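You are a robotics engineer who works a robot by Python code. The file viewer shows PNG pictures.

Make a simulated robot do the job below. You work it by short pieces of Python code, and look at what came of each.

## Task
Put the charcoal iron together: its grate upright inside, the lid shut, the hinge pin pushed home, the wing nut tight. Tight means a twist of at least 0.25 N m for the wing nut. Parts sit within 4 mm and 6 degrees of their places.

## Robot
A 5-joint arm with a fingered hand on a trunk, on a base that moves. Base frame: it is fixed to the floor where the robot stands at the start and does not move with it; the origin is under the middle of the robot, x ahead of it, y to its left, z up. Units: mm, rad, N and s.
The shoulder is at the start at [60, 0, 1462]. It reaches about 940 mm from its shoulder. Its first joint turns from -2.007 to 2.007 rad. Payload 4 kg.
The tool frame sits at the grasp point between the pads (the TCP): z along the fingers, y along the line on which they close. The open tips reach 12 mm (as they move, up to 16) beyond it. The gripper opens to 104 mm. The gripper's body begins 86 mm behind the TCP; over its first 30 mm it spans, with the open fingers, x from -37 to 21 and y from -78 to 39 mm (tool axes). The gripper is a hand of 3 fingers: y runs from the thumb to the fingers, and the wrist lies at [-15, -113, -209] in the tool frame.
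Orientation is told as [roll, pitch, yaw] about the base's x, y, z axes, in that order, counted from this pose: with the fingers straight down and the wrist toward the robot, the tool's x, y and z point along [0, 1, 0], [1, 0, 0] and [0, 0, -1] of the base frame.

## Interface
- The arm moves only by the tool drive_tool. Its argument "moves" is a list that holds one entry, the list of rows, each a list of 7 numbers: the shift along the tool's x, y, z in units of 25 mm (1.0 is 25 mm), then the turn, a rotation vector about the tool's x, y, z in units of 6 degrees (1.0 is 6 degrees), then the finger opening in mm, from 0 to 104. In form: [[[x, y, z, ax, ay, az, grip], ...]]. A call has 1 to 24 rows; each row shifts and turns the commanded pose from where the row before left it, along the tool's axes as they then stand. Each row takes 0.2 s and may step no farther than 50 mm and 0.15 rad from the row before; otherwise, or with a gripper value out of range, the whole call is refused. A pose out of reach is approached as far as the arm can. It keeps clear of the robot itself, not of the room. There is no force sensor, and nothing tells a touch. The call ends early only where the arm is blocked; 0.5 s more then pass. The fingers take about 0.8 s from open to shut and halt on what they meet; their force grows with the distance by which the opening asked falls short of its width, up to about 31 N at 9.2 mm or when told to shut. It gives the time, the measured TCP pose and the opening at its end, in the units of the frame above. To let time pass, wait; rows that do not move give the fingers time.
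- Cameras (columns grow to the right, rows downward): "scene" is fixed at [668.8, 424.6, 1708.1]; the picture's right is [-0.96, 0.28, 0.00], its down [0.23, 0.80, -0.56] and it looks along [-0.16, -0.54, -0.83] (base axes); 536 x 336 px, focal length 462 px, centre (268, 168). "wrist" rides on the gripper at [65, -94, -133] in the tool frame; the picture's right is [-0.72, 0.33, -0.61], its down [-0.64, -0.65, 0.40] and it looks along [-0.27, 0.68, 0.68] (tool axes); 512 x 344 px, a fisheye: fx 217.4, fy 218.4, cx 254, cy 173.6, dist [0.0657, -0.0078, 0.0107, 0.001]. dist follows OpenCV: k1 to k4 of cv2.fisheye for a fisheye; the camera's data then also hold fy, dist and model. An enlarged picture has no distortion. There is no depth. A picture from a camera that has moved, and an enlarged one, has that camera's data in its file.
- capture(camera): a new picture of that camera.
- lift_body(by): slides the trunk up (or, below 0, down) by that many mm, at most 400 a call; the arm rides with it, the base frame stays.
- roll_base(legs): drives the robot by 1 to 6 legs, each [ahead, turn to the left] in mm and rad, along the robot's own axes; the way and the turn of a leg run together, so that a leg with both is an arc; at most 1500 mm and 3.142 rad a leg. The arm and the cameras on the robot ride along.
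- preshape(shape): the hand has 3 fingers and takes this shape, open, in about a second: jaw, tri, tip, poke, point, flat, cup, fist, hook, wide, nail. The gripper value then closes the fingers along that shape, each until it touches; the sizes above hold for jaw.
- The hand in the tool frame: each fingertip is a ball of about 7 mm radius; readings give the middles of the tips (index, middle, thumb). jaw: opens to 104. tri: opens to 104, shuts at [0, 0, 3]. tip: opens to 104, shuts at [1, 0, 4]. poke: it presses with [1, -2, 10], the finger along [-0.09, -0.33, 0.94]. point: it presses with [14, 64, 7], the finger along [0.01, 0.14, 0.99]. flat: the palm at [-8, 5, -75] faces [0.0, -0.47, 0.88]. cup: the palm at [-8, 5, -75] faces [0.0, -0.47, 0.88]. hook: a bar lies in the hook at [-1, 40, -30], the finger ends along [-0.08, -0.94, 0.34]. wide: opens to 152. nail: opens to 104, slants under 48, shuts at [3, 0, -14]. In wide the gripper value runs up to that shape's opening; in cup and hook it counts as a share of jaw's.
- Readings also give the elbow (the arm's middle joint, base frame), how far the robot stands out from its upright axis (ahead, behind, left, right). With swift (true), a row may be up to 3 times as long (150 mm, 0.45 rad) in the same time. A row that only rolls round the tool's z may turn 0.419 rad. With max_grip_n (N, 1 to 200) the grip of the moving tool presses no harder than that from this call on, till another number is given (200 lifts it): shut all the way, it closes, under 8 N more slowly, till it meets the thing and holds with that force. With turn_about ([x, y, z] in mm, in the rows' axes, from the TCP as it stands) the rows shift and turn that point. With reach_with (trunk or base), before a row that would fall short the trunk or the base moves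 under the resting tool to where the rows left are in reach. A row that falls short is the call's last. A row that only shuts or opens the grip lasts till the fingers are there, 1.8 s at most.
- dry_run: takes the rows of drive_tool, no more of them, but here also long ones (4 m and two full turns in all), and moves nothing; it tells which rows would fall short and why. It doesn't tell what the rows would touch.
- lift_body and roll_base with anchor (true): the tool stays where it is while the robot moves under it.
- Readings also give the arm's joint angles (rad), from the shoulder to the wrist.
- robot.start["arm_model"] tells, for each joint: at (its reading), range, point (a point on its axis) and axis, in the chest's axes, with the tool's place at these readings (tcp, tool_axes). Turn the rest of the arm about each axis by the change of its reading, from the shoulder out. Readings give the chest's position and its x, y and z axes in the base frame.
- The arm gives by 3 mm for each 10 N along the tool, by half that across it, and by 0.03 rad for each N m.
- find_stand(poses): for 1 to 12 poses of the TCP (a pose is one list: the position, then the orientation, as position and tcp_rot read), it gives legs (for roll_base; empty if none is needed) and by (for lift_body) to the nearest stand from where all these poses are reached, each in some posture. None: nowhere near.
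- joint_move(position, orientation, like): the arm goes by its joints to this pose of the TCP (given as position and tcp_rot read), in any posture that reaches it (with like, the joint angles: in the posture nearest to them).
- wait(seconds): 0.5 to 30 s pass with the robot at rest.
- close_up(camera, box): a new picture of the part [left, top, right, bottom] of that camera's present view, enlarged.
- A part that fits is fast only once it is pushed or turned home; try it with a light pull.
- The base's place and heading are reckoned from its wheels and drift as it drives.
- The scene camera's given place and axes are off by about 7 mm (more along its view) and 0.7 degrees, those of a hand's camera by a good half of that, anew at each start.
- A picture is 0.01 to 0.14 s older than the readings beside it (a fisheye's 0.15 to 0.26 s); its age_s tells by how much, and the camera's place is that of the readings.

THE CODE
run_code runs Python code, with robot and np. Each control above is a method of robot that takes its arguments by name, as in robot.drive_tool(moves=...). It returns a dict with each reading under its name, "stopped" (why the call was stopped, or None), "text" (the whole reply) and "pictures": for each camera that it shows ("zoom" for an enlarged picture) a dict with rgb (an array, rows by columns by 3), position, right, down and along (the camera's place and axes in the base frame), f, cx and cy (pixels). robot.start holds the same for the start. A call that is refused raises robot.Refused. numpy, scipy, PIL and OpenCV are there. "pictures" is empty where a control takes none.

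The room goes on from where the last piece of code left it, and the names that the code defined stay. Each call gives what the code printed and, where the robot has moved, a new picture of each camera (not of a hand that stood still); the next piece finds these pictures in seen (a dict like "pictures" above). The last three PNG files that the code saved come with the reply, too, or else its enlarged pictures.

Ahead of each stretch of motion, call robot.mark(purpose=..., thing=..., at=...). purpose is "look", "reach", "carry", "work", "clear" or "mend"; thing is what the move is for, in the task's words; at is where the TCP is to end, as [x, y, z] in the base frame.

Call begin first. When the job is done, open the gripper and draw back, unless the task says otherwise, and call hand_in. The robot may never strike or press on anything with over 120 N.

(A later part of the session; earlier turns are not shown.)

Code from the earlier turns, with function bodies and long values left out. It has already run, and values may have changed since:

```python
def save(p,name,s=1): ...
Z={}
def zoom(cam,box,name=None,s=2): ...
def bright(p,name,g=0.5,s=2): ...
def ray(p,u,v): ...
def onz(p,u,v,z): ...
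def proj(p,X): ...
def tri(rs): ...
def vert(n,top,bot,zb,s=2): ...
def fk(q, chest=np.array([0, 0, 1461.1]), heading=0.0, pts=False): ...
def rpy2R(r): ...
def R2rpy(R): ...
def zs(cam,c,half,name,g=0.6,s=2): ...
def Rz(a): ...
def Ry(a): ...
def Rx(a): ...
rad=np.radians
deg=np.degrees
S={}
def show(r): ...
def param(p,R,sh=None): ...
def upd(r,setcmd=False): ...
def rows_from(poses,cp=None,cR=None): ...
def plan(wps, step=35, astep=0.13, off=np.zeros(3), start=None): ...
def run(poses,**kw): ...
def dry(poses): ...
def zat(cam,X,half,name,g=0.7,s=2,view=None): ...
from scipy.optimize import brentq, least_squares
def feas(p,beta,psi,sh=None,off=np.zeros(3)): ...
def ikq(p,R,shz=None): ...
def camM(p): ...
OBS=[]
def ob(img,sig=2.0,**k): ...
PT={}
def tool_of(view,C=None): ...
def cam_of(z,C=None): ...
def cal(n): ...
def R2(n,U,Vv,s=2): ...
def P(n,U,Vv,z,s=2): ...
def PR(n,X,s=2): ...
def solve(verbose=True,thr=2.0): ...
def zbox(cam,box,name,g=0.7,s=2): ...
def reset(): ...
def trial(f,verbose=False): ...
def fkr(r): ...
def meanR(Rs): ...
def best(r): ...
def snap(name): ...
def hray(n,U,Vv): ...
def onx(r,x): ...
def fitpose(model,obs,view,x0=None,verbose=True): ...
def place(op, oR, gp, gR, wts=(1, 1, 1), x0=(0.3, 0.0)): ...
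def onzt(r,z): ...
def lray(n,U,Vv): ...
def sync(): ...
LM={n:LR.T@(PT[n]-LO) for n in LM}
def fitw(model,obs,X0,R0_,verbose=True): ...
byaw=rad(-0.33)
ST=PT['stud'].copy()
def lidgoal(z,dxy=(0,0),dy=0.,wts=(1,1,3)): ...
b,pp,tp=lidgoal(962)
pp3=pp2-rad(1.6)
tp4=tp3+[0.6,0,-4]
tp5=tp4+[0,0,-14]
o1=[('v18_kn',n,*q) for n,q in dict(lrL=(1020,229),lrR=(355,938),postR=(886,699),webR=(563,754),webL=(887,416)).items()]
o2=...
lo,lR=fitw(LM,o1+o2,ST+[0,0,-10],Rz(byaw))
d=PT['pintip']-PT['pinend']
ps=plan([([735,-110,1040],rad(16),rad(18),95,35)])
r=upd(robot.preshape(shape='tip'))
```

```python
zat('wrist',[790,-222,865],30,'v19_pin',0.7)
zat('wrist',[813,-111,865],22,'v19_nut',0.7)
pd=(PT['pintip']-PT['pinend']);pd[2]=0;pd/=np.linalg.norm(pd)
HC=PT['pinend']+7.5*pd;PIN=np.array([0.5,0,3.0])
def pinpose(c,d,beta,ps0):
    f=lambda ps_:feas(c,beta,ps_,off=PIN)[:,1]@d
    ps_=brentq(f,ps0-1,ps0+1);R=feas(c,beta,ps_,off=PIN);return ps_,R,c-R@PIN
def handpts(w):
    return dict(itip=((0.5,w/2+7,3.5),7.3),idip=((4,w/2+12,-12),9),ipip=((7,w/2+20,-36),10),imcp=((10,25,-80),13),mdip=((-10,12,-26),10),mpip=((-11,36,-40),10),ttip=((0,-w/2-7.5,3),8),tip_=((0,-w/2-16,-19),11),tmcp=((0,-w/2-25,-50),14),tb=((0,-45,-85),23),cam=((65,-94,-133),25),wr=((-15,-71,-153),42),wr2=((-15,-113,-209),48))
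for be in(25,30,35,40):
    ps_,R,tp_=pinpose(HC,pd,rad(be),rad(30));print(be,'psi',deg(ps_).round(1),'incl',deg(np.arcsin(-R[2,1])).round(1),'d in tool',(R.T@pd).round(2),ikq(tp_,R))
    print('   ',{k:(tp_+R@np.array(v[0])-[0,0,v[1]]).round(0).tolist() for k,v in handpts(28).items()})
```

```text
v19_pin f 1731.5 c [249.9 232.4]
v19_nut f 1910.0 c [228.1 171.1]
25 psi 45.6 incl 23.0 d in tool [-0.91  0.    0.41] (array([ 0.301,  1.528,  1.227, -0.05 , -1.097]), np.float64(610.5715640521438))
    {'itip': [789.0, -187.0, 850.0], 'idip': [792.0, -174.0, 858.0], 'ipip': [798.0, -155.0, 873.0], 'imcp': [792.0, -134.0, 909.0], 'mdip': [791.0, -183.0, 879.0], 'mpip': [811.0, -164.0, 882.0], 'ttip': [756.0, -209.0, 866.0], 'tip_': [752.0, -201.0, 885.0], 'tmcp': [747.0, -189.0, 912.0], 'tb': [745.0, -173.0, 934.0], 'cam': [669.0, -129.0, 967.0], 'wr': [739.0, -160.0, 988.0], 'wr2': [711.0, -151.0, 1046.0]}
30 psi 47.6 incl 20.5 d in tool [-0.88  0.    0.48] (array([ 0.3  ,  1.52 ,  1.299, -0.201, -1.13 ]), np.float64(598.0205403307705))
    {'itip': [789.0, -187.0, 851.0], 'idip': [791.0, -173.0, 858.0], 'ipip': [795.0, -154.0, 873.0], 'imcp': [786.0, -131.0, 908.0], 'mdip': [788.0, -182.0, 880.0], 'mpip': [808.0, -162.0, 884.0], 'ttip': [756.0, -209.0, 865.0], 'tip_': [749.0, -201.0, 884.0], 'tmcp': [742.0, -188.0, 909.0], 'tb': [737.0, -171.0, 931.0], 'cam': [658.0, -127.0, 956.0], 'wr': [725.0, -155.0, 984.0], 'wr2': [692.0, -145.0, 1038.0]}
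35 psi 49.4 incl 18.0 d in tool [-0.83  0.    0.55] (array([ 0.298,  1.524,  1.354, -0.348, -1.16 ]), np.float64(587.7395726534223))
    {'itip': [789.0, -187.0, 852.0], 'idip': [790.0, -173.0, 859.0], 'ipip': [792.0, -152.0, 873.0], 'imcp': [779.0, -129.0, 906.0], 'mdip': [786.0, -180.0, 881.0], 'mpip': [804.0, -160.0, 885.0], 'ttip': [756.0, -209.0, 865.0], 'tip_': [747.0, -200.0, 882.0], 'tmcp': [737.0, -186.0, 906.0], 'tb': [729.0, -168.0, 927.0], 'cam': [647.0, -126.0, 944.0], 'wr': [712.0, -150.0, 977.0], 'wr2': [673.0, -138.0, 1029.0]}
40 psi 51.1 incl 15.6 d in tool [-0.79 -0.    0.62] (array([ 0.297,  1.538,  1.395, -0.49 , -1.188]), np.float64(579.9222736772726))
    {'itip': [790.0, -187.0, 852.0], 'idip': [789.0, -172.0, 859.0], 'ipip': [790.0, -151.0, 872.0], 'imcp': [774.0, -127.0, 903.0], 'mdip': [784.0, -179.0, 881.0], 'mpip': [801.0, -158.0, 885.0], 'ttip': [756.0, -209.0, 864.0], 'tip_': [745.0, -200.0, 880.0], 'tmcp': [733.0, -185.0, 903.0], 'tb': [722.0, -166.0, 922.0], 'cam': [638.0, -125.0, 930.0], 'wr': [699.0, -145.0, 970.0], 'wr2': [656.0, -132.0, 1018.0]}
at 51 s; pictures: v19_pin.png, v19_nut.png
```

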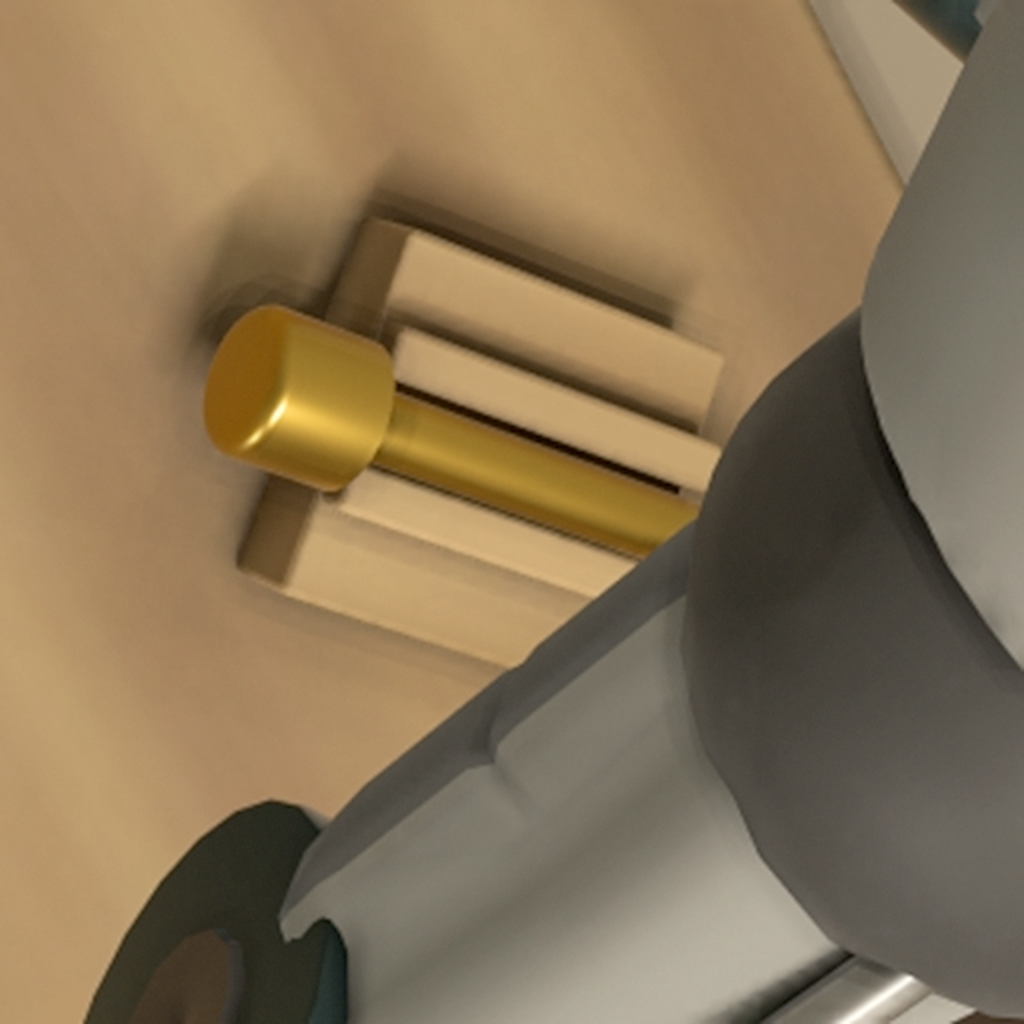

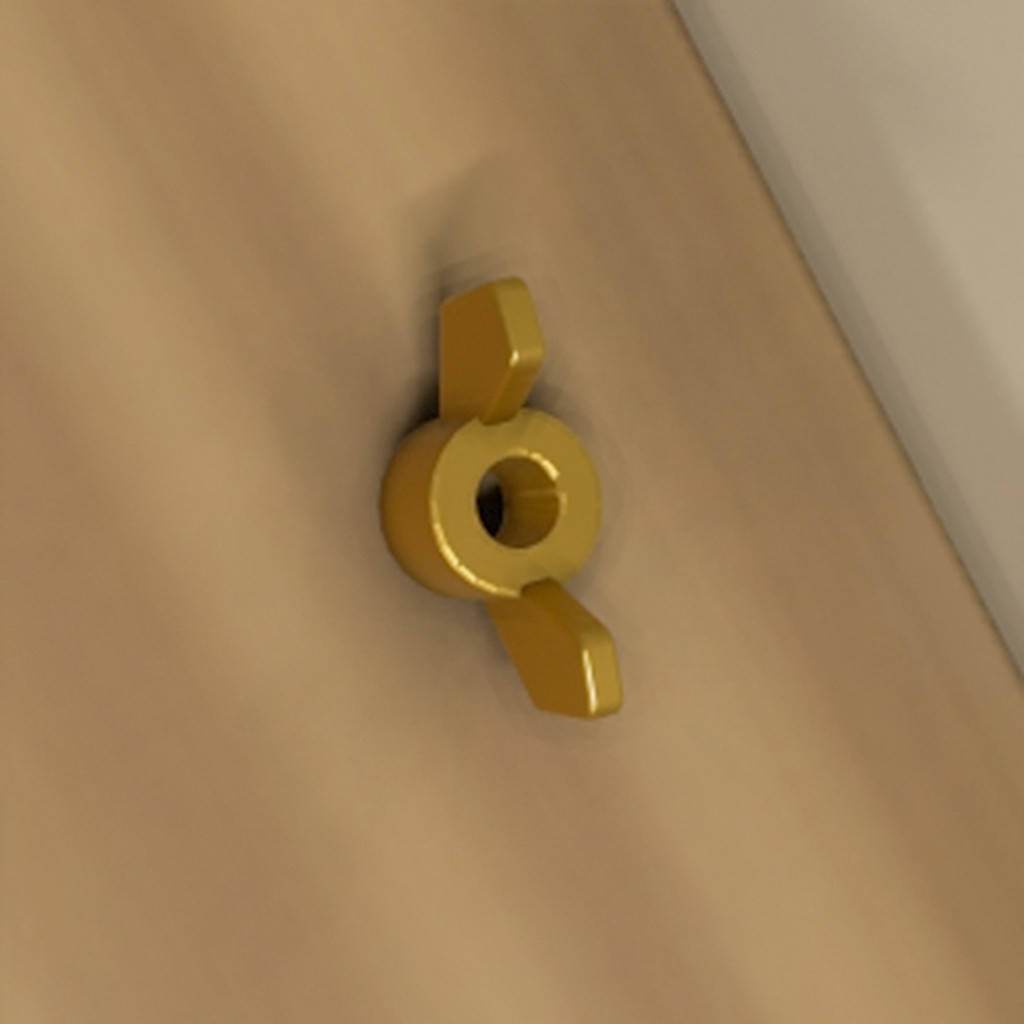

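```python
ob('v19_pin',2.5,pinend=(247,380),crD=(410,233),crC=(288,592),crB=(724,357),crDb=(372,217));ob('z_pin',3,crDb=(268,478));ob('v19_nut',2.5,nut=(517,502),wingN=(527,356),wingF=(598,636))
ob('nut',3,wingN=(453,457),wingF=(527,180));ob('v1_nose',2,wingN=(647,456),wingF=(648,601))
ob('v19s',1.5,HA=(236,184),HB=(301,35));ob('v19_w',2,stud2=(116,418));ob('v18s2',2,stud2=(449,295))
solve(['pin','cr','nut','wing','stud'],thr=2.5)
pd=(PT['pintip']-PT['pinend']);pd[2]=0;pd/=np.linalg.norm(pd);pn=np.array([-pd[1],pd[0],0])
for n,q in[('v19_pin',(275,305)),('v19_pin',(383,345)),('v19_pin',(222,452)),('v19_pin',(330,490)),('v19_pin',(394,394)),('v19_pin',(377,467)),('z_pin',(360,337)),('z_pin',(312,400)),('z_pin',(413,376)),('z_pin',(365,443))]:
    X=P(n,*q,PT['pinend'][2])-PT['pinend'];print(n,round(X@pd,1),round(X@pn,1))
print((PT['crD']-PT['pinend'])@pd,(PT['crC']-PT['pinend'])@pd)
```

```text
rms 0.55 scene [-1.9  8.2  1.4 -0.2  2.4 -5.8] [1.1 1.  1.4 1.6 1.2 1.2] wrist [ 1.2 -3.4  2.2 -4.2 -2.4 10.2] [0.4 0.4 0.6 1.5 1.5 1.5]
  v0 [-0.1  0.2 -0.2 -0.3 -0.1 -0.1]
  v1 [ 0.4 -0.2  0.  -3.  -1.2 -8.3]
  v10 [ 0.2 -0.1  0.  -0.1 -0.   0.8]
  v11 [-0.1 -0.2  0.2  0.5 -0.5  0.2]
  v12 [ 0.1 -0.  -0.1  0.1  0.2 -0.2]
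  v13 [-0.5  0.1 -0.1  0.   0.5  0.4]
  v19 [-0.3 -0.  -0.1  0.7  0.3 -0.3]
  v2 [-0.1 -0.3 -0.2  1.3  1.2  1.8]
  v4 [-0.1 -0.1 -0.1 -0.6  0.2  0.5]
  v5 [ 0.3 -0.3  0.2  0.4  0.1 -0.3]
  v6 [-0.2 -0.   0.1  0.1 -0.2  0.1]
  v7 [-0.3  0.3  0.1  0.1  0.  -0.2]
  v8 [ 0.6  0.7  0.3 -0.2  0.2 -0.2]
  v9 [ 0.1  0.1 -0.1 -0.1  0.2  0. ]
  big z_hinge rinL [-5.2  0.6]
  big z_hinge rinR [ 0.  -5.9]
  big v8_grate rinR [-5.6 -4.8]
  big v1_nose wingF [6.8 0.4]
crA [ 785.8 -252.   861.1] [0.7 0.6 1.2]
crB [ 818.6 -230.7  860.9] [0.6 0.5 1.1]
crC [ 762.2 -216.1  859.6] [0.8 1.7 2.8]
crD [ 794.2 -193.5  860.8] [0.5 0.5 1. ]
crDb [ 795.  -193.7  850.7] [0.8 1.2 2.2]
nut [ 813.1 -111.   861.7] [0.5 0.5 1. ]
pinend [ 768.9 -191.6  865.5] [0.5 0.6 1. ]
pintip [ 812.7 -258.3  865.2] [0.8 0.6 1.2]
stud [698.4 -85.3 945.8] [0.3 0.4 0.7]
stud2 [699.5 -84.3 947.5] [0.3 0.7 1.3]
wingF [ 808.6 -123.5  872. ] [0.5 0.5 1. ]
wingN [818.  -98.7 870.1] [0.5 0.4 0.9]
v19_pin 0.1 8.0
v19_pin 14.1 8.0
v19_pin 0.2 -7.5
v19_pin 13.9 -7.6
v19_pin 17.4 3.7
v19_pin 18.4 -3.9
z_pin 16.8 -7.1
z_pin 12.7 8.1
z_pin 2.6 -7.6
z_pin -2.1 8.1
15.529411728509514 16.826998220167848
at 51 s; pictures: none, as the robot has not moved
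```

```python
def boxd(X,lo,hi): return np.linalg.norm(np.maximum(0,np.maximum(np.array(lo)-X,X-np.array(hi))))
hwy=np.array([-120,-111,-97,-79,-56,-28,3,31,60,90.]);hwx=np.array([4,9.5,17.5,28,38.5,47.5,52.8,53.8,51.8,47.5])
def iron_d(X):
    ys=np.linspace(-120,90,43);h=np.interp(ys,hwy,hwx)
    body=np.min(np.sqrt(np.maximum(0,abs(X[0]-699.7)-h)**2+(X[1]-ys)**2+max(0,X[2]-933.5)**2))
    return dict(body=body,handle=np.hypot(max(0,np.hypot(X[0]-699.5,X[2]-998.5)-15.5),max(0,-22-X[1],X[1]-72)),postF=boxd(X,[690,-28,933],[709,-21,1011]),postR=boxd(X,[691,71,933],[710,78,1011]),table=X[2]-850.7,wall=858-X[0],orn=np.hypot(max(0,np.hypot(X[0]-751,X[1]-245)-22),max(0,X[2]-1003)))
def clear(ps,hp=handpts,skip=(),top=4):
    out={}
    for i,(p,R,g) in enumerate(ps):
        for k,(c,rr) in hp(max(g,12)).items():
            for o,dd in iron_d(p+R@np.array(c)).items():
                if (k,o) in skip: continue
                if (k,o) not in out or dd-rr<out[(k,o)][0]: out[(k,o)]=(round(float(dd-rr),1),i)
    print(sorted(out.items(),key=lambda a:a[1][0])[:top])
sync()
HC=PT['pinend']+6.5*pd;bp=rad(35)
psp,Rp,tpp=pinpose(HC,pd,bp,rad(45))
pre=tpp+[0,0,22]-8*pd
ps=plan([(tpp+[0,0,85]-25*pd,rad(30),psp-rad(8),40,32),(pre,bp,psp,32,22)]);clear(ps);d=dry(ps)
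if 'would fall short' not in d['text']:
    r=run(ps);r=upd(robot.wait(seconds=0.6));show(r)
    snap('v20')
    zat('wrist',HC+[0,0,5],55,'v20_w',0.7)
    zat('scene',HC+[0,0,15],30,'v20s',0.7)
```

```text
sync [ 0.06 -0.02  0.02]
[(('itip', 'table'), (22.1, 6)), (('idip', 'table'), (29.4, 6)), (('ttip', 'table'), (36.3, 6)), (('tb', 'body'), (37.1, 6))]
every row is in reach
fingertips at the last pose, as now bent (base frame): [[814.0, -160.0, 868.0], [767.0, -170.0, 928.0], [721.0, -220.0, 905.0]]
t 52.8 pos [769.0, -188.7, 888.8] rot [-0.576, 0.31, 0.584] w 32.2 stopped None
  tips [[0.2, 20.6, 2.8], [-9.4, -3.2, -46.3], [-0.4, -21.9, 1.8]] q [0.286, 1.457, 0.0, 1.438, 0.0, -0.361, -1.143] chest [164.3, -1.4, 1431.4] [163.6, -2.3, 0.001]
  err [ 0.92  0.14 -1.38] rot err deg [ 0.26  0.18 -0.12]
t 53.4 pos [769.2, -188.2, 889.0] rot [-0.577, 0.31, 0.582] w 33.5 stopped None
  tips [[0.0, 23.1, 3.8], [-9.4, -3.2, -46.3], [-0.2, -24.3, 3.6]] q [0.284, 1.457, 0.0, 1.438, 0.0, -0.361, -1.143] chest [164.2, -1.4, 1431.3] [163.6, -2.3, 0.001]
  err [ 1.12  0.64 -1.18] rot err deg [ 0.22  0.15 -0.21]
v20_w f 932.9 c [235.  216.4]
v20s f 4113.8 c [143.1 165.2]
at 53 s; pictures: scene, wrist, v20_w.png, v20s.png
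```

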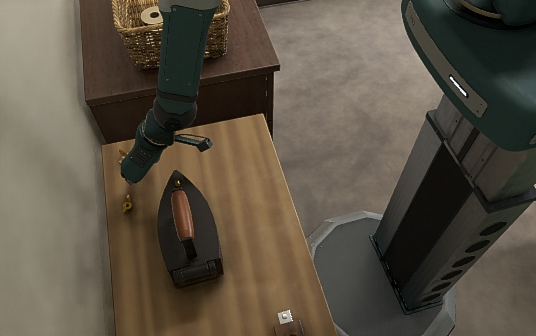

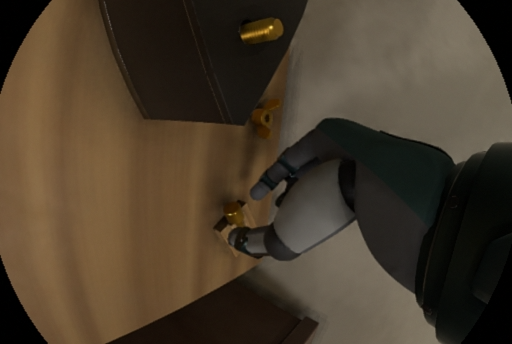

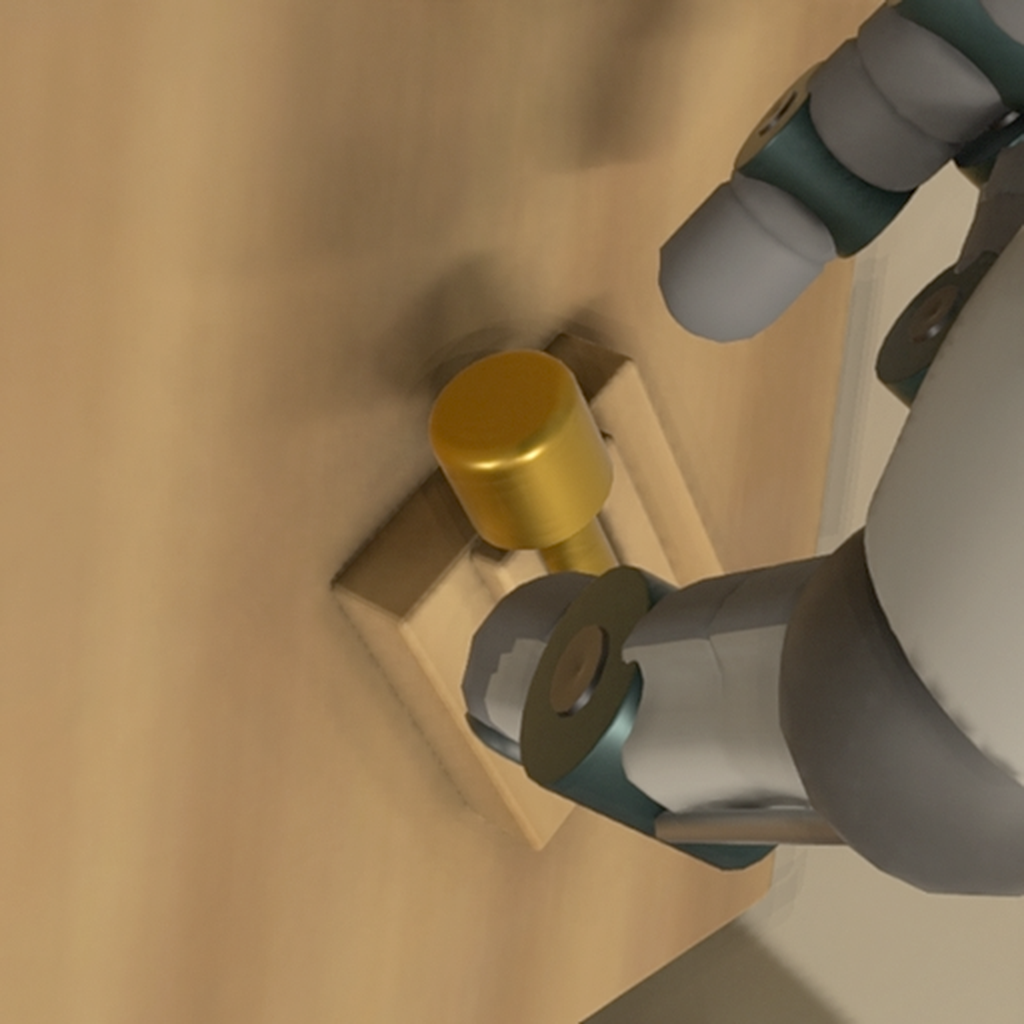

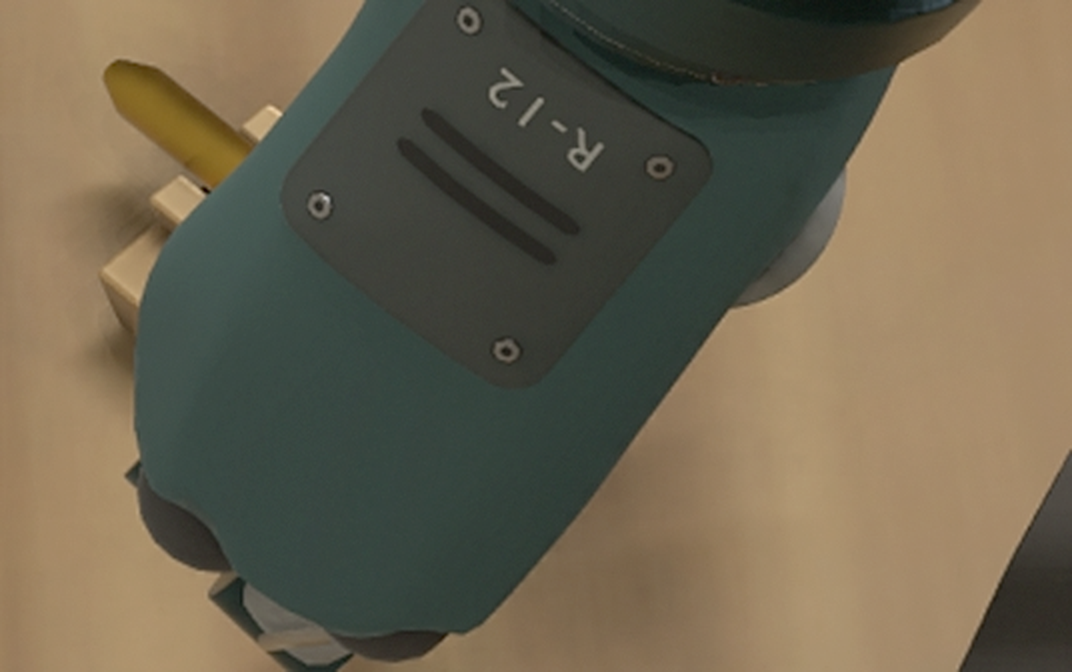

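```python
ob('v20_w',2.5,pinend=(500,410),crD=(631,360),crC=(401,620),crDb=(562,335),crA=(540,849),crCb=(333,583));ob('v19_pin',2.5,crCb=(238,566))
ob('v20s',2,HA=(506,351),HB=(659,167),HC=(320,205),HD=(468,19))
solve(['pin','cr'],thr=2.5)
p,R=tool_of('v20');dcp=p-S['cp'];print(dcp)
print('tip check',PR('v20_w',p+R@np.array([0,23.1,3.8])),PR('v20_w',p+R@np.array([-0.2,-24.3,3.6])))
zat('wrist',[699,-85,940],30,'v20_stud',0.7)
zat('wrist',[813,-111,862],22,'v20_nut',0.7)
```

```text
rms 0.55 scene [-2.   8.2  1.4 -0.2  2.4 -5.5] [1.1 1.  1.2 1.4 1.1 1.1] wrist [ 1.1 -3.5  2.2 -4.2 -2.5  9.9] [0.4 0.4 0.6 1.4 1.4 1.3]
  v0 [-0.1  0.2 -0.2 -0.3 -0.1 -0.1]
  v1 [ 0.5 -0.2  0.  -3.  -1.3 -8.4]
  v10 [ 0.2 -0.1  0.  -0.1 -0.   0.8]
  v11 [-0.1 -0.2  0.2  0.5 -0.5  0.2]
  v12 [ 0.1 -0.  -0.1  0.1  0.2 -0.2]
  v13 [-0.5  0.1 -0.1  0.   0.5  0.4]
  v19 [-0.3 -0.  -0.2  0.9  0.2 -0.4]
  v2 [-0.1 -0.3 -0.2  1.3  1.1  2. ]
  v20 [-0.1 -0.1  0.  -0.2  0.3 -0.1]
  v4 [-0.  -0.1 -0.1 -0.6  0.1  0.5]
  v5 [ 0.3 -0.3  0.2  0.4  0.1 -0.3]
  v6 [-0.2 -0.   0.1  0.1 -0.2  0.2]
  v7 [-0.3  0.3  0.1  0.1 -0.1 -0.2]
  v8 [ 0.6  0.7  0.3 -0.2  0.2 -0.2]
  v9 [ 0.1  0.1 -0.1 -0.1  0.2  0. ]
  big z_hinge rinL [-5.2  0.6]
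  big z_hinge rinR [ 0.1 -6. ]
  big v8_grate rinR [-5.6 -4.9]
  big v1_nose wingF [6.6 0.3]
crA [ 785.9 -252.   861.1] [0.6 0.5 0.9]
crB [ 818.7 -230.6  860.9] [0.6 0.5 1. ]
crC [ 762.1 -215.2  860.5] [0.5 0.6 0.9]
crCb [ 761.8 -214.8  850. ] [0.6 0.6 1. ]
crD [ 794.2 -193.5  860.9] [0.5 0.4 0.8]
crDb [ 795.4 -194.3  849.3] [0.6 0.5 0.9]
pinend [ 768.9 -191.7  865.4] [0.5 0.5 0.8]
pintip [ 812.8 -258.3  865.2] [0.8 0.6 1. ]
[ 0.628  1.732 -1.362]
tip check [[730.008 273.888]] [[563.007 674.317]]
v20_stud f 1344.5 c [257.1  25.4]
v20_nut f 1910.0 c [265.9 118.6]
at 53 s; pictures: v20_stud.png, v20_nut.png
```

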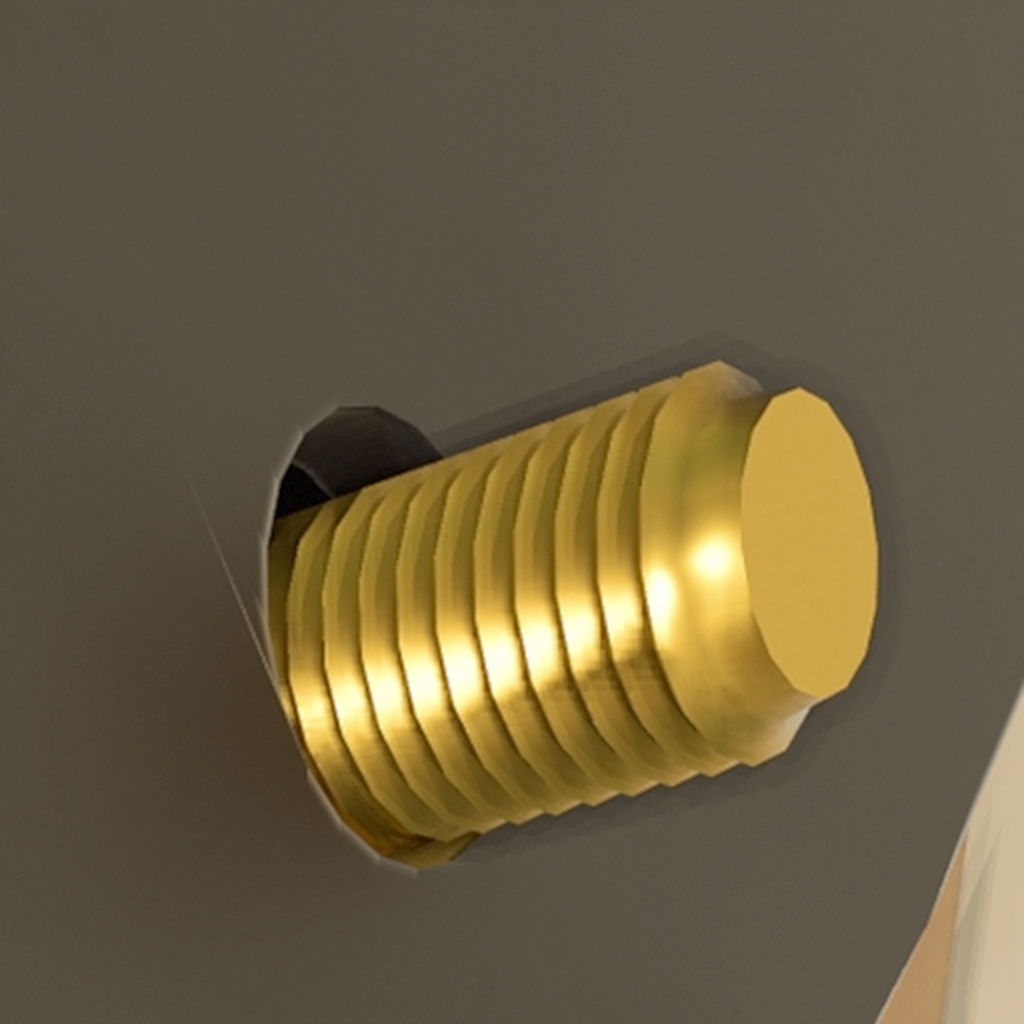

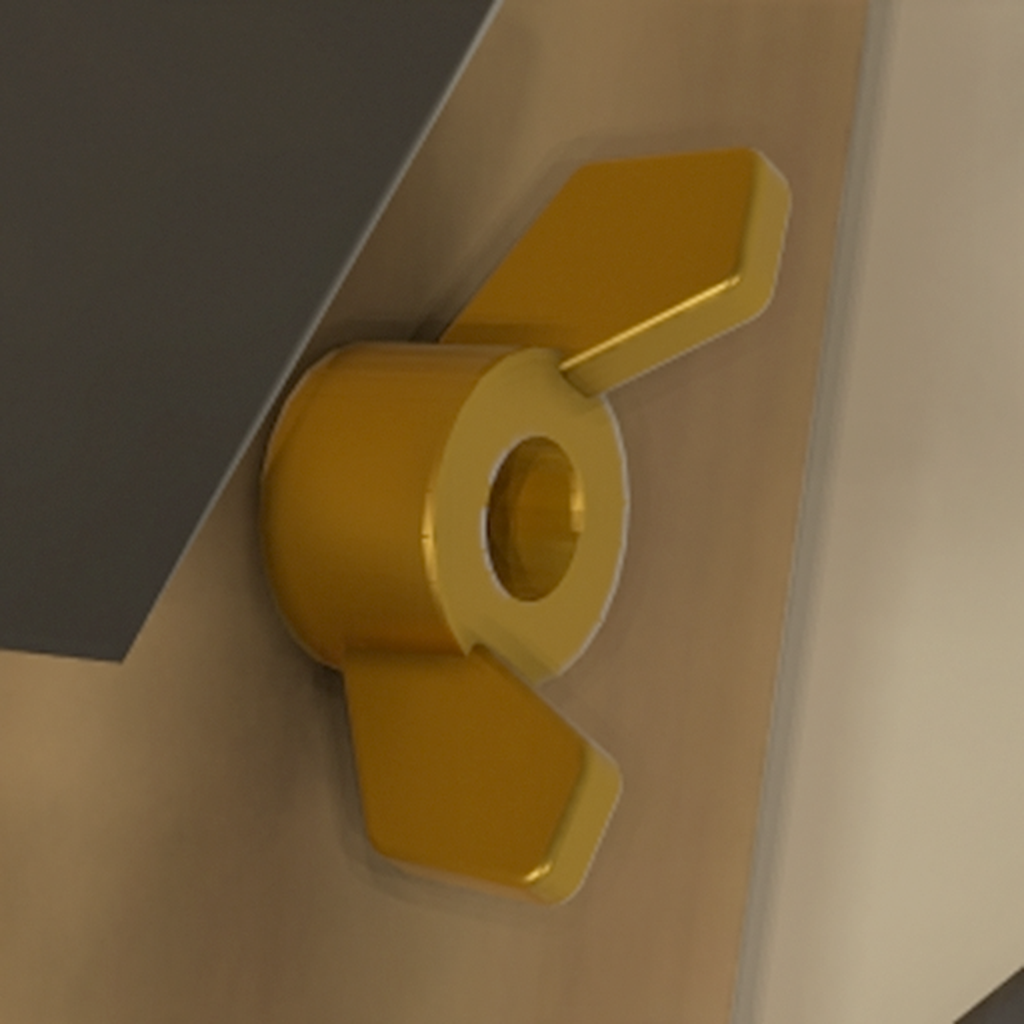

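```python
pd=(PT['pintip']-PT['pinend']);pd[2]=0;pd/=np.linalg.norm(pd)
HC=PT['pinend']+6.5*pd;psp,Rp,tpp=pinpose(HC,pd,bp,rad(45))
dc=np.array([0.8,1.2,-1.3]);gq=tpp-dc+[0,0,0.3]
ps=plan([(gq+[0,0,7]-2*pd,bp,psp,26,9),(gq,bp,psp,25,4)])
r=run(ps);r=upd(robot.wait(seconds=0.5));show(r)
snap('v21');zat('wrist',HC+[0,0,0],45,'v21_w',0.7)
p,R=tool_of('v21');print('head centre in tool',R.T@(HC-p), 'pin end px',PR('v21_w',PT['pinend']))
```

```text
t 54.5 pos [772.6, -195.9, 868.7] rot [-0.583, 0.317, 0.581] w 25.9 stopped None
  tips [[0.2, 20.6, 4.0], [-7.8, -3.6, -47.2], [-0.2, -21.0, 3.3]] q [0.298, 1.524, 0.0, 1.353, 0.0, -0.344, -1.159] chest [164.2, -1.4, 1431.3] [163.6, -2.3, 0.001]
  err [ 0.86  0.93 -0.99] rot err deg [ 0.12  0.18 -0.15]
t 55.0 pos [772.3, -195.4, 868.5] rot [-0.583, 0.317, 0.581] w 25.6 stopped None
  tips [[0.2, 20.6, 4.0], [-7.8, -3.6, -47.2], [-0.2, -21.0, 3.3]] q [0.297, 1.524, 0.0, 1.353, 0.0, -0.346, -1.159] chest [164.3, -1.4, 1431.3] [163.6, -2.3, 0.001]
  err [ 0.56  1.43 -1.19] rot err deg [ 0.12  0.18 -0.15]
v21_w f 1171.1 c [246.8 213.6]
head centre in tool [0.226 0.319 3.594] pin end px [[521.837 422.214]]
at 55 s; pictures: scene, wrist, v21_w.png
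```

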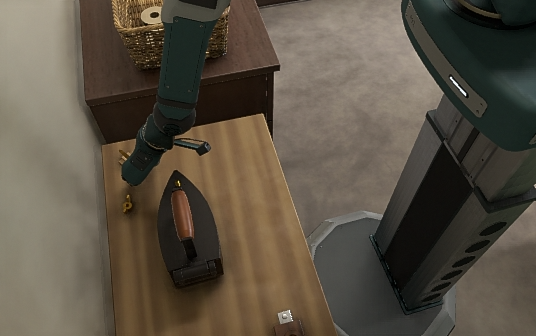

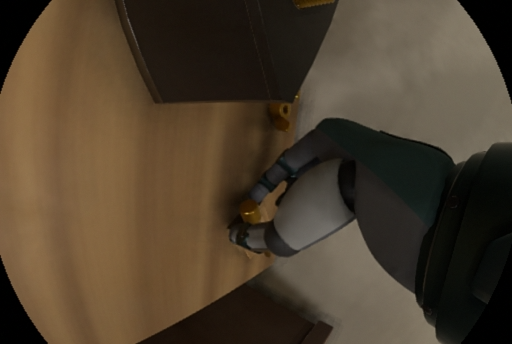

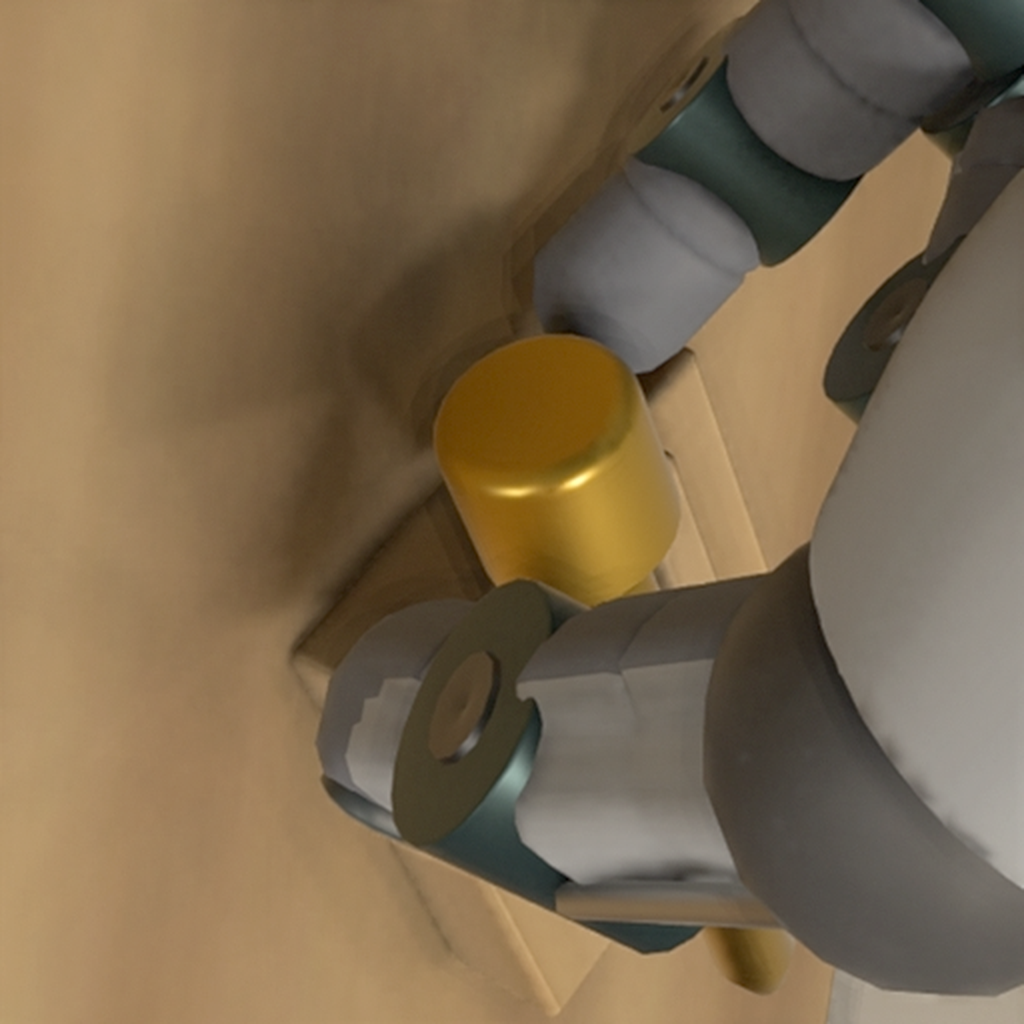

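```python
ps=[(S['cp'].copy(),S['cR'].copy(),0),(S['cp'].copy(),S['cR'].copy(),0),(S['cp'].copy(),S['cR'].copy(),0)];S['g']=0
r=run(ps,max_grip_n=22)
r=upd(robot.wait(seconds=0.5));show(r)
robot.mark(purpose='carry',thing='hinge pin',at=[585,103,934])
ps=plan([(gq+[0,0,10],bp,psp,0,5),(gq+[0,0,40],bp,psp,0,12)])
r=run(ps);r=upd(robot.wait(seconds=0.6));show(r)
snap('v22');zat('wrist',HC+[0,0,40]+20*pd,48,'v22_w',0.7);zat('scene',HC+[0,0,40]+30*pd,36,'v22s',0.7)
```

```text
t 56.5 pos [772.3, -195.5, 868.4] rot [-0.583, 0.317, 0.581] w 12.5 stopped None
  tips [[0.9, 14.9, 3.7], [-8.7, -3.3, -52.1], [0.3, -10.6, 2.2]] q [0.297, 1.524, 0.0, 1.353, 0.0, -0.346, -1.159] chest [164.3, -1.4, 1431.3] [163.6, -2.3, 0.001]
  err [ 0.56  1.33 -1.29] rot err deg [ 0.12  0.18 -0.15]
t 57.0 pos [772.3, -195.5, 868.4] rot [-0.583, 0.317, 0.581] w 12.4 stopped None
  tips [[0.9, 14.9, 3.7], [-8.4, -2.8, -56.6], [0.3, -10.6, 2.2]] q [0.298, 1.524, 0.0, 1.353, 0.0, -0.346, -1.159] chest [164.3, -1.4, 1431.3] [163.6, -2.3, 0.001]
  err [ 0.56  1.33 -1.29] rot err deg [ 0.12  0.18 -0.15]
t 58.5 pos [772.4, -196.6, 907.2] rot [-0.583, 0.317, 0.581] w 12.4 stopped None
  tips [[0.9, 14.9, 3.7], [-8.7, -2.3, -58.6], [0.3, -10.6, 2.2]] q [0.297, 1.408, 0.0, 1.471, 0.0, -0.346, -1.159] chest [164.3, -1.4, 1431.3] [163.6, -2.3, 0.001]
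  err [ 0.66  0.23 -2.49] rot err deg [ 0.12  0.18 -0.15]
t 59.1 pos [772.2, -196.4, 908.4] rot [-0.584, 0.316, 0.581] w 12.4 stopped None
  tips [[0.9, 14.9, 3.7], [-8.7, -2.3, -58.6], [0.3, -10.6, 2.2]] q [0.297, 1.405, 0.0, 1.473, 0.0, -0.347, -1.157] chest [164.4, -1.4, 1431.3] [163.6, -2.3, 0.001]
  err [ 0.46  0.43 -1.29] rot err deg [ 0.11  0.11 -0.13]
v22_w f 1072.2 c [252.9 228.8]
v22s f 3431.2 c [131.2 151.2]
at 59 s; pictures: scene, wrist, v22_w.png, v22s.png
```

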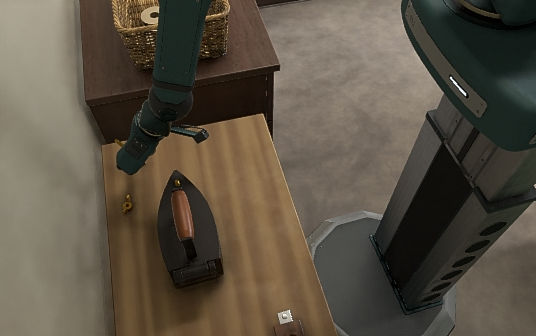

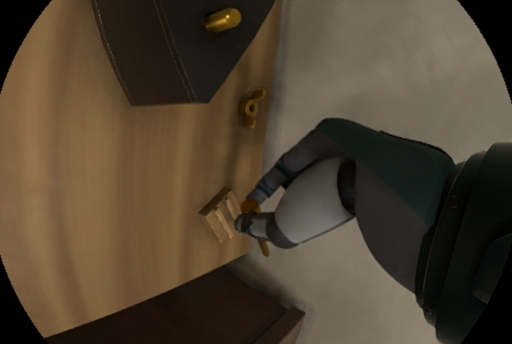

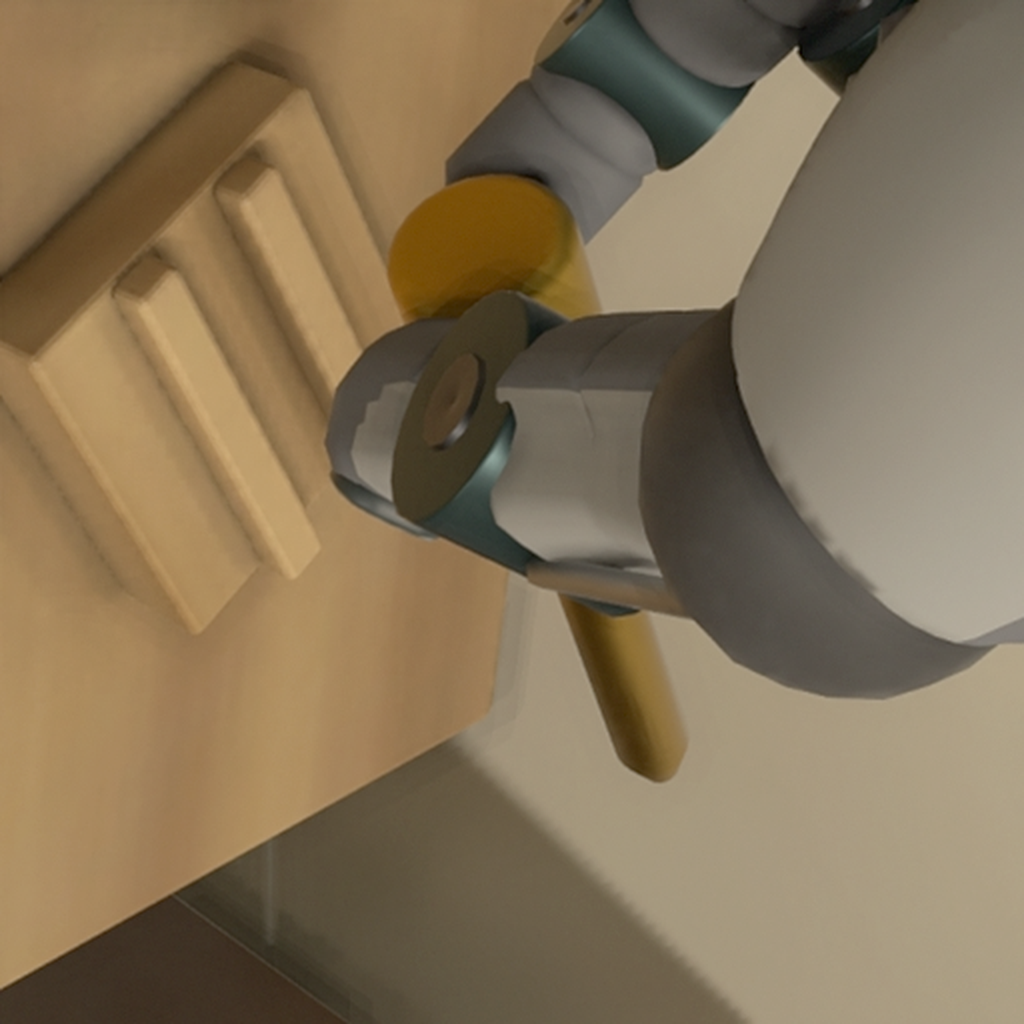

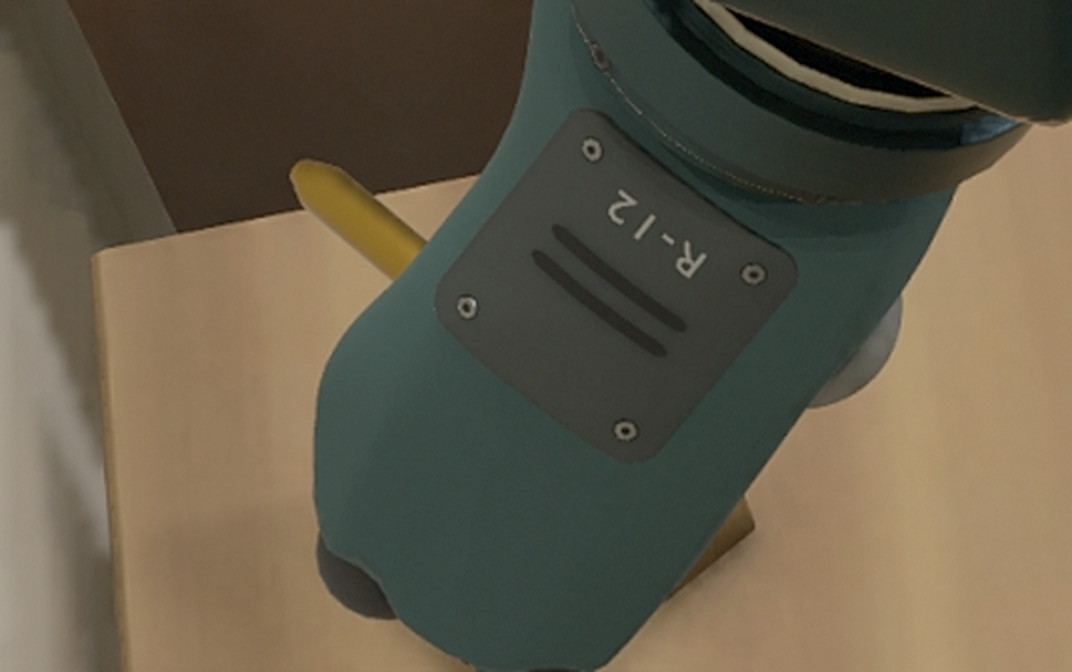

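```python
ob('v22s',2,HA=(626,430),HB=(753,273),HC=(467,306),HD=(591,149));ob('v22_w',2.5,crD=(304,91),crC=(33,362),crDb=(236,62),crA=(196,634))
solve(['bore'],thr=3)
def pinfit(obs,x0=None):
    # obs: (image,'tip'|'end',U,V), all in tool frame of their own views
    def res(x):
        E=x[:3];d=x[3:]/np.linalg.norm(x[3:]);o=[np.linalg.norm(x[3:])-1]
        for img,k,U,Vv in obs:
            p,R=tool_of(Z[img]['view']);o+=list(PR(img,p+R@(E+(79.5 if k=='tip' else 0)*d))[0]-[U,Vv])
        return np.array(o)
    s=least_squares(res,x0 if x0 is not None else np.array([6,1,0,-.83,0,.55]));E=s.x[:3];d=s.x[3:]/np.linalg.norm(s.x[3:])
    print('end',E.round(2),'dir',d.round(4),'tip',(E+79.5*d).round(2),'res',s.fun[1:].round(1));return E,d
pE,pD=pinfit([('v22_w','tip',659,768),('v22_w','end',484,243),('v22s','tip',300,168)])
p,R=tool_of('v22');print('world dir',R@pD,'head centre',pE+6.5*pD)
hd=np.array([np.cos(rad(-0.5)),np.sin(rad(-0.5)),0]);BN=np.array([665.7,103.4,933.6])
def pingoal(tip,d=hd,x0=(0.5,1.5)):
    off=pE+79.5*pD
    s=least_squares(lambda x:feas(tip,x[0],x[1],off=off)@pD-d,x0);R=feas(tip,*s.x,off=off)
    return s.x[0],s.x[1],tip-R@off,R
for dx in(-10,0,30,65):
    b_,ps_,tp_,R_=pingoal(BN+dx*hd);print(dx,deg(b_).round(1),deg(ps_).round(1),tp_,ikq(tp_,R_));clear([(tp_,R_,13)])
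b1,ps1,tp1,R1=pingoal(BN-12*hd)
ps=plan([([730,-190,960],rad(34),rad(56),0,28),([625,-125,985],rad(32),rad(72),0,32),([572,0,975],b1,ps1-rad(4),0,32),(tp1+[-6,-22,12],b1,ps1,0,30),(tp1,b1,ps1,0,12)],astep=0.11);print(len(ps))
def hp2(w):
    h=handpts(w);h['pintip']=(tuple(pE+76*pD),4);h['pinmid']=(tuple(pE+45*pD),4);return h
clear(ps,hp2);d=dry(ps)
```

```text
rms 0.56 scene [-2.1  8.5  1.4 -0.5  2.2 -5.6] [1.  1.  1.2 1.4 1.1 1. ] wrist [ 1.3 -3.6  2.  -4.6 -2.8 10.3] [0.4 0.4 0.6 1.4 1.4 1.3]
  v0 [-0.1  0.2 -0.1 -0.2 -0.1 -0. ]
  v1 [ 0.5 -0.2  0.1 -3.1 -1.4 -8.4]
  v10 [ 0.2 -0.1  0.  -0.1 -0.   0.8]
  v11 [-0.1 -0.2  0.2  0.5 -0.5  0.1]
  v12 [ 0.1 -0.  -0.2  0.   0.2 -0.2]
  v13 [-0.5  0.1 -0.1  0.   0.5  0.4]
  v19 [-0.3 -0.1 -0.1  0.8  0.1 -0.4]
  v2 [-0.  -0.3 -0.2  1.1  0.8  1.8]
  v20 [ 0.  -0.1  0.3 -0.6 -0.2 -0.4]
  v22 [-0.5  0.1 -0.4  0.9  0.9  0.7]
  v4 [ 0.  -0.1 -0.1 -0.8 -0.1  0.5]
  v5 [ 0.3 -0.3  0.2  0.4  0.1 -0.3]
  v6 [-0.2 -0.   0.   0.1 -0.2  0.1]
  v7 [-0.2  0.3  0.1  0.1 -0.1 -0.2]
  v8 [ 0.7  0.7  0.3 -0.1  0.2 -0.2]
  v9 [ 0.2  0.1 -0.1 -0.1  0.2  0. ]
  big v8_grate rinR [-5.6 -4.8]
  big v1_nose wingF [6.6 0.3]
boreF [723.7 102.8 934. ] [0.5 0.5 0.7]
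boreN [665.7 103.7 933.7] [0.4 0.4 0.7]
end [ 4.72  2.87 -1.14] dir [-0.81  -0.026  0.585] tip [-59.72   0.76  45.38] res [ 0.1  0.5 -0.  -0.   0.   0.7]
world dir [ 0.517 -0.856 -0.032] head centre [-0.553  2.695  2.66 ]
-10 29.2 111.4 [580.758 102.758 936.6  ] (array([-0.377,  1.259,  2.176, -0.802, -1.566]), np.float64(388.76740192823775))
[(('ttip', 'body'), (61.2, 0)), (('itip', 'body'), (66.3, 0)), (('itip', 'table'), (68.8, 0)), (('idip', 'table'), (73.7, 0))]
0 29.1 111.4 [590.758 102.688 936.608] (array([-0.367,  1.253,  2.152, -0.771, -1.577]), np.float64(395.5135348831137))
[(('ttip', 'body'), (51.4, 0)), (('itip', 'body'), (56.9, 0)), (('tip_', 'body'), (65.9, 0)), (('itip', 'table'), (68.8, 0))]
30 28.8 111.7 [620.757 102.473 936.628] (array([-0.341,  1.242,  2.078, -0.681, -1.606]), np.float64(416.49598752135074))
[(('ttip', 'body'), (22.3, 0)), (('itip', 'body'), (30.1, 0)), (('tip_', 'body'), (39.6, 0)), (('idip', 'body'), (43.8, 0))]
65 28.5 111.9 [655.756 102.213 936.648] (array([-0.315,  1.24 ,  1.985, -0.58 , -1.636]), np.float64(442.2178567813196))
[(('ttip', 'body'), (0.9, 0)), (('itip', 'body'), (14.4, 0)), (('tip_', 'body'), (18.5, 0)), (('idip', 'body'), (23.3, 0))]
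19
[(('pintip', 'body'), (4.4, 17)), (('pinmid', 'body'), (31.8, 18)), (('idip', 'body'), (34.1, 4)), (('pintip', 'postF'), (35.3, 11))]
every row is in reach
fingertips at the last pose, as now bent (base frame): [[580.0, 114.0, 926.0], [552.0, 129.0, 983.0], [581.0, 94.0, 940.0]]
at 59 s; pictures: scene, wrist
```

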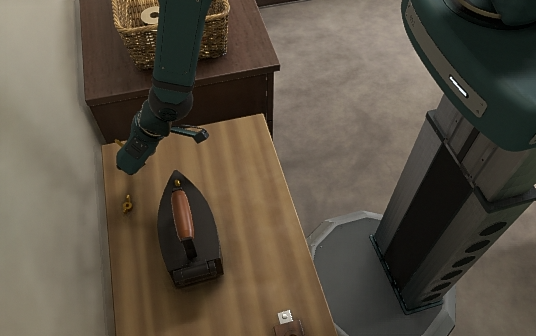

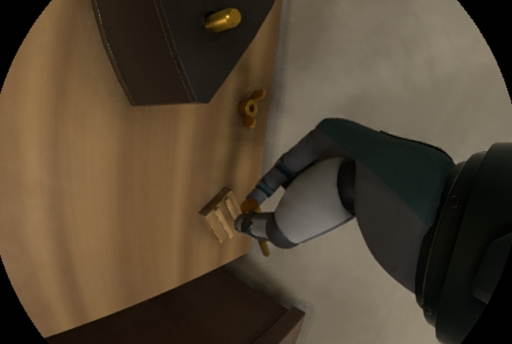

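```python
ps=plan([([730,-190,960],rad(34),rad(56),0,28),([625,-125,985],rad(32),rad(72),0,32),([572,0,978],b1,ps1-rad(6),0,32),(tp1+[-9,-14,14],b1,ps1,0,30),(tp1,b1,ps1,0,12)],astep=0.11);clear(ps,hp2)
r=run(ps);r=upd(robot.wait(seconds=0.7));show(r)
snap('v23');zat('wrist',BN-25*hd,48,'v23_w',0.6);zat('scene',BN-10*hd,36,'v23s',0.6)
```

```text
[(('pintip', 'body'), (7.7, 17)), (('pinmid', 'body'), (31.8, 18)), (('idip', 'body'), (34.1, 4)), (('pintip', 'handle'), (35.8, 11))]
t 63.3 pos [579.9, 102.2, 937.3] rot [-0.609, 0.55, 1.591] w 12.4 stopped None
  tips [[0.9, 14.9, 3.7], [-8.7, -2.3, -58.6], [0.3, -10.6, 2.2]] q [-0.379, 1.258, 0.0, 2.176, 0.0, -0.803, -1.566] chest [164.2, -1.1, 1431.3] [163.6, -2.3, 0.001]
  err [ 1.14 -0.57  0.7 ] rot err deg [-0.05  0.   -0.13]
t 64.0 pos [579.7, 102.5, 937.5] rot [-0.608, 0.55, 1.594] w 12.4 stopped None
  tips [[0.9, 14.9, 3.7], [-8.7, -2.3, -58.6], [0.3, -10.6, 2.2]] q [-0.379, 1.258, 0.0, 2.178, 0.0, -0.805, -1.564] chest [164.3, -1.2, 1431.3] [163.6, -2.3, 0.001]
  err [ 0.94 -0.27  0.9 ] rot err deg [-0.05  0.05  0.02]
v23_w f 1006.9 c [262.5 250.8]
v23s f 3431.2 c [224.8 267.8]
at 64 s; pictures: scene, wrist, v23_w.png, v23s.png
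```

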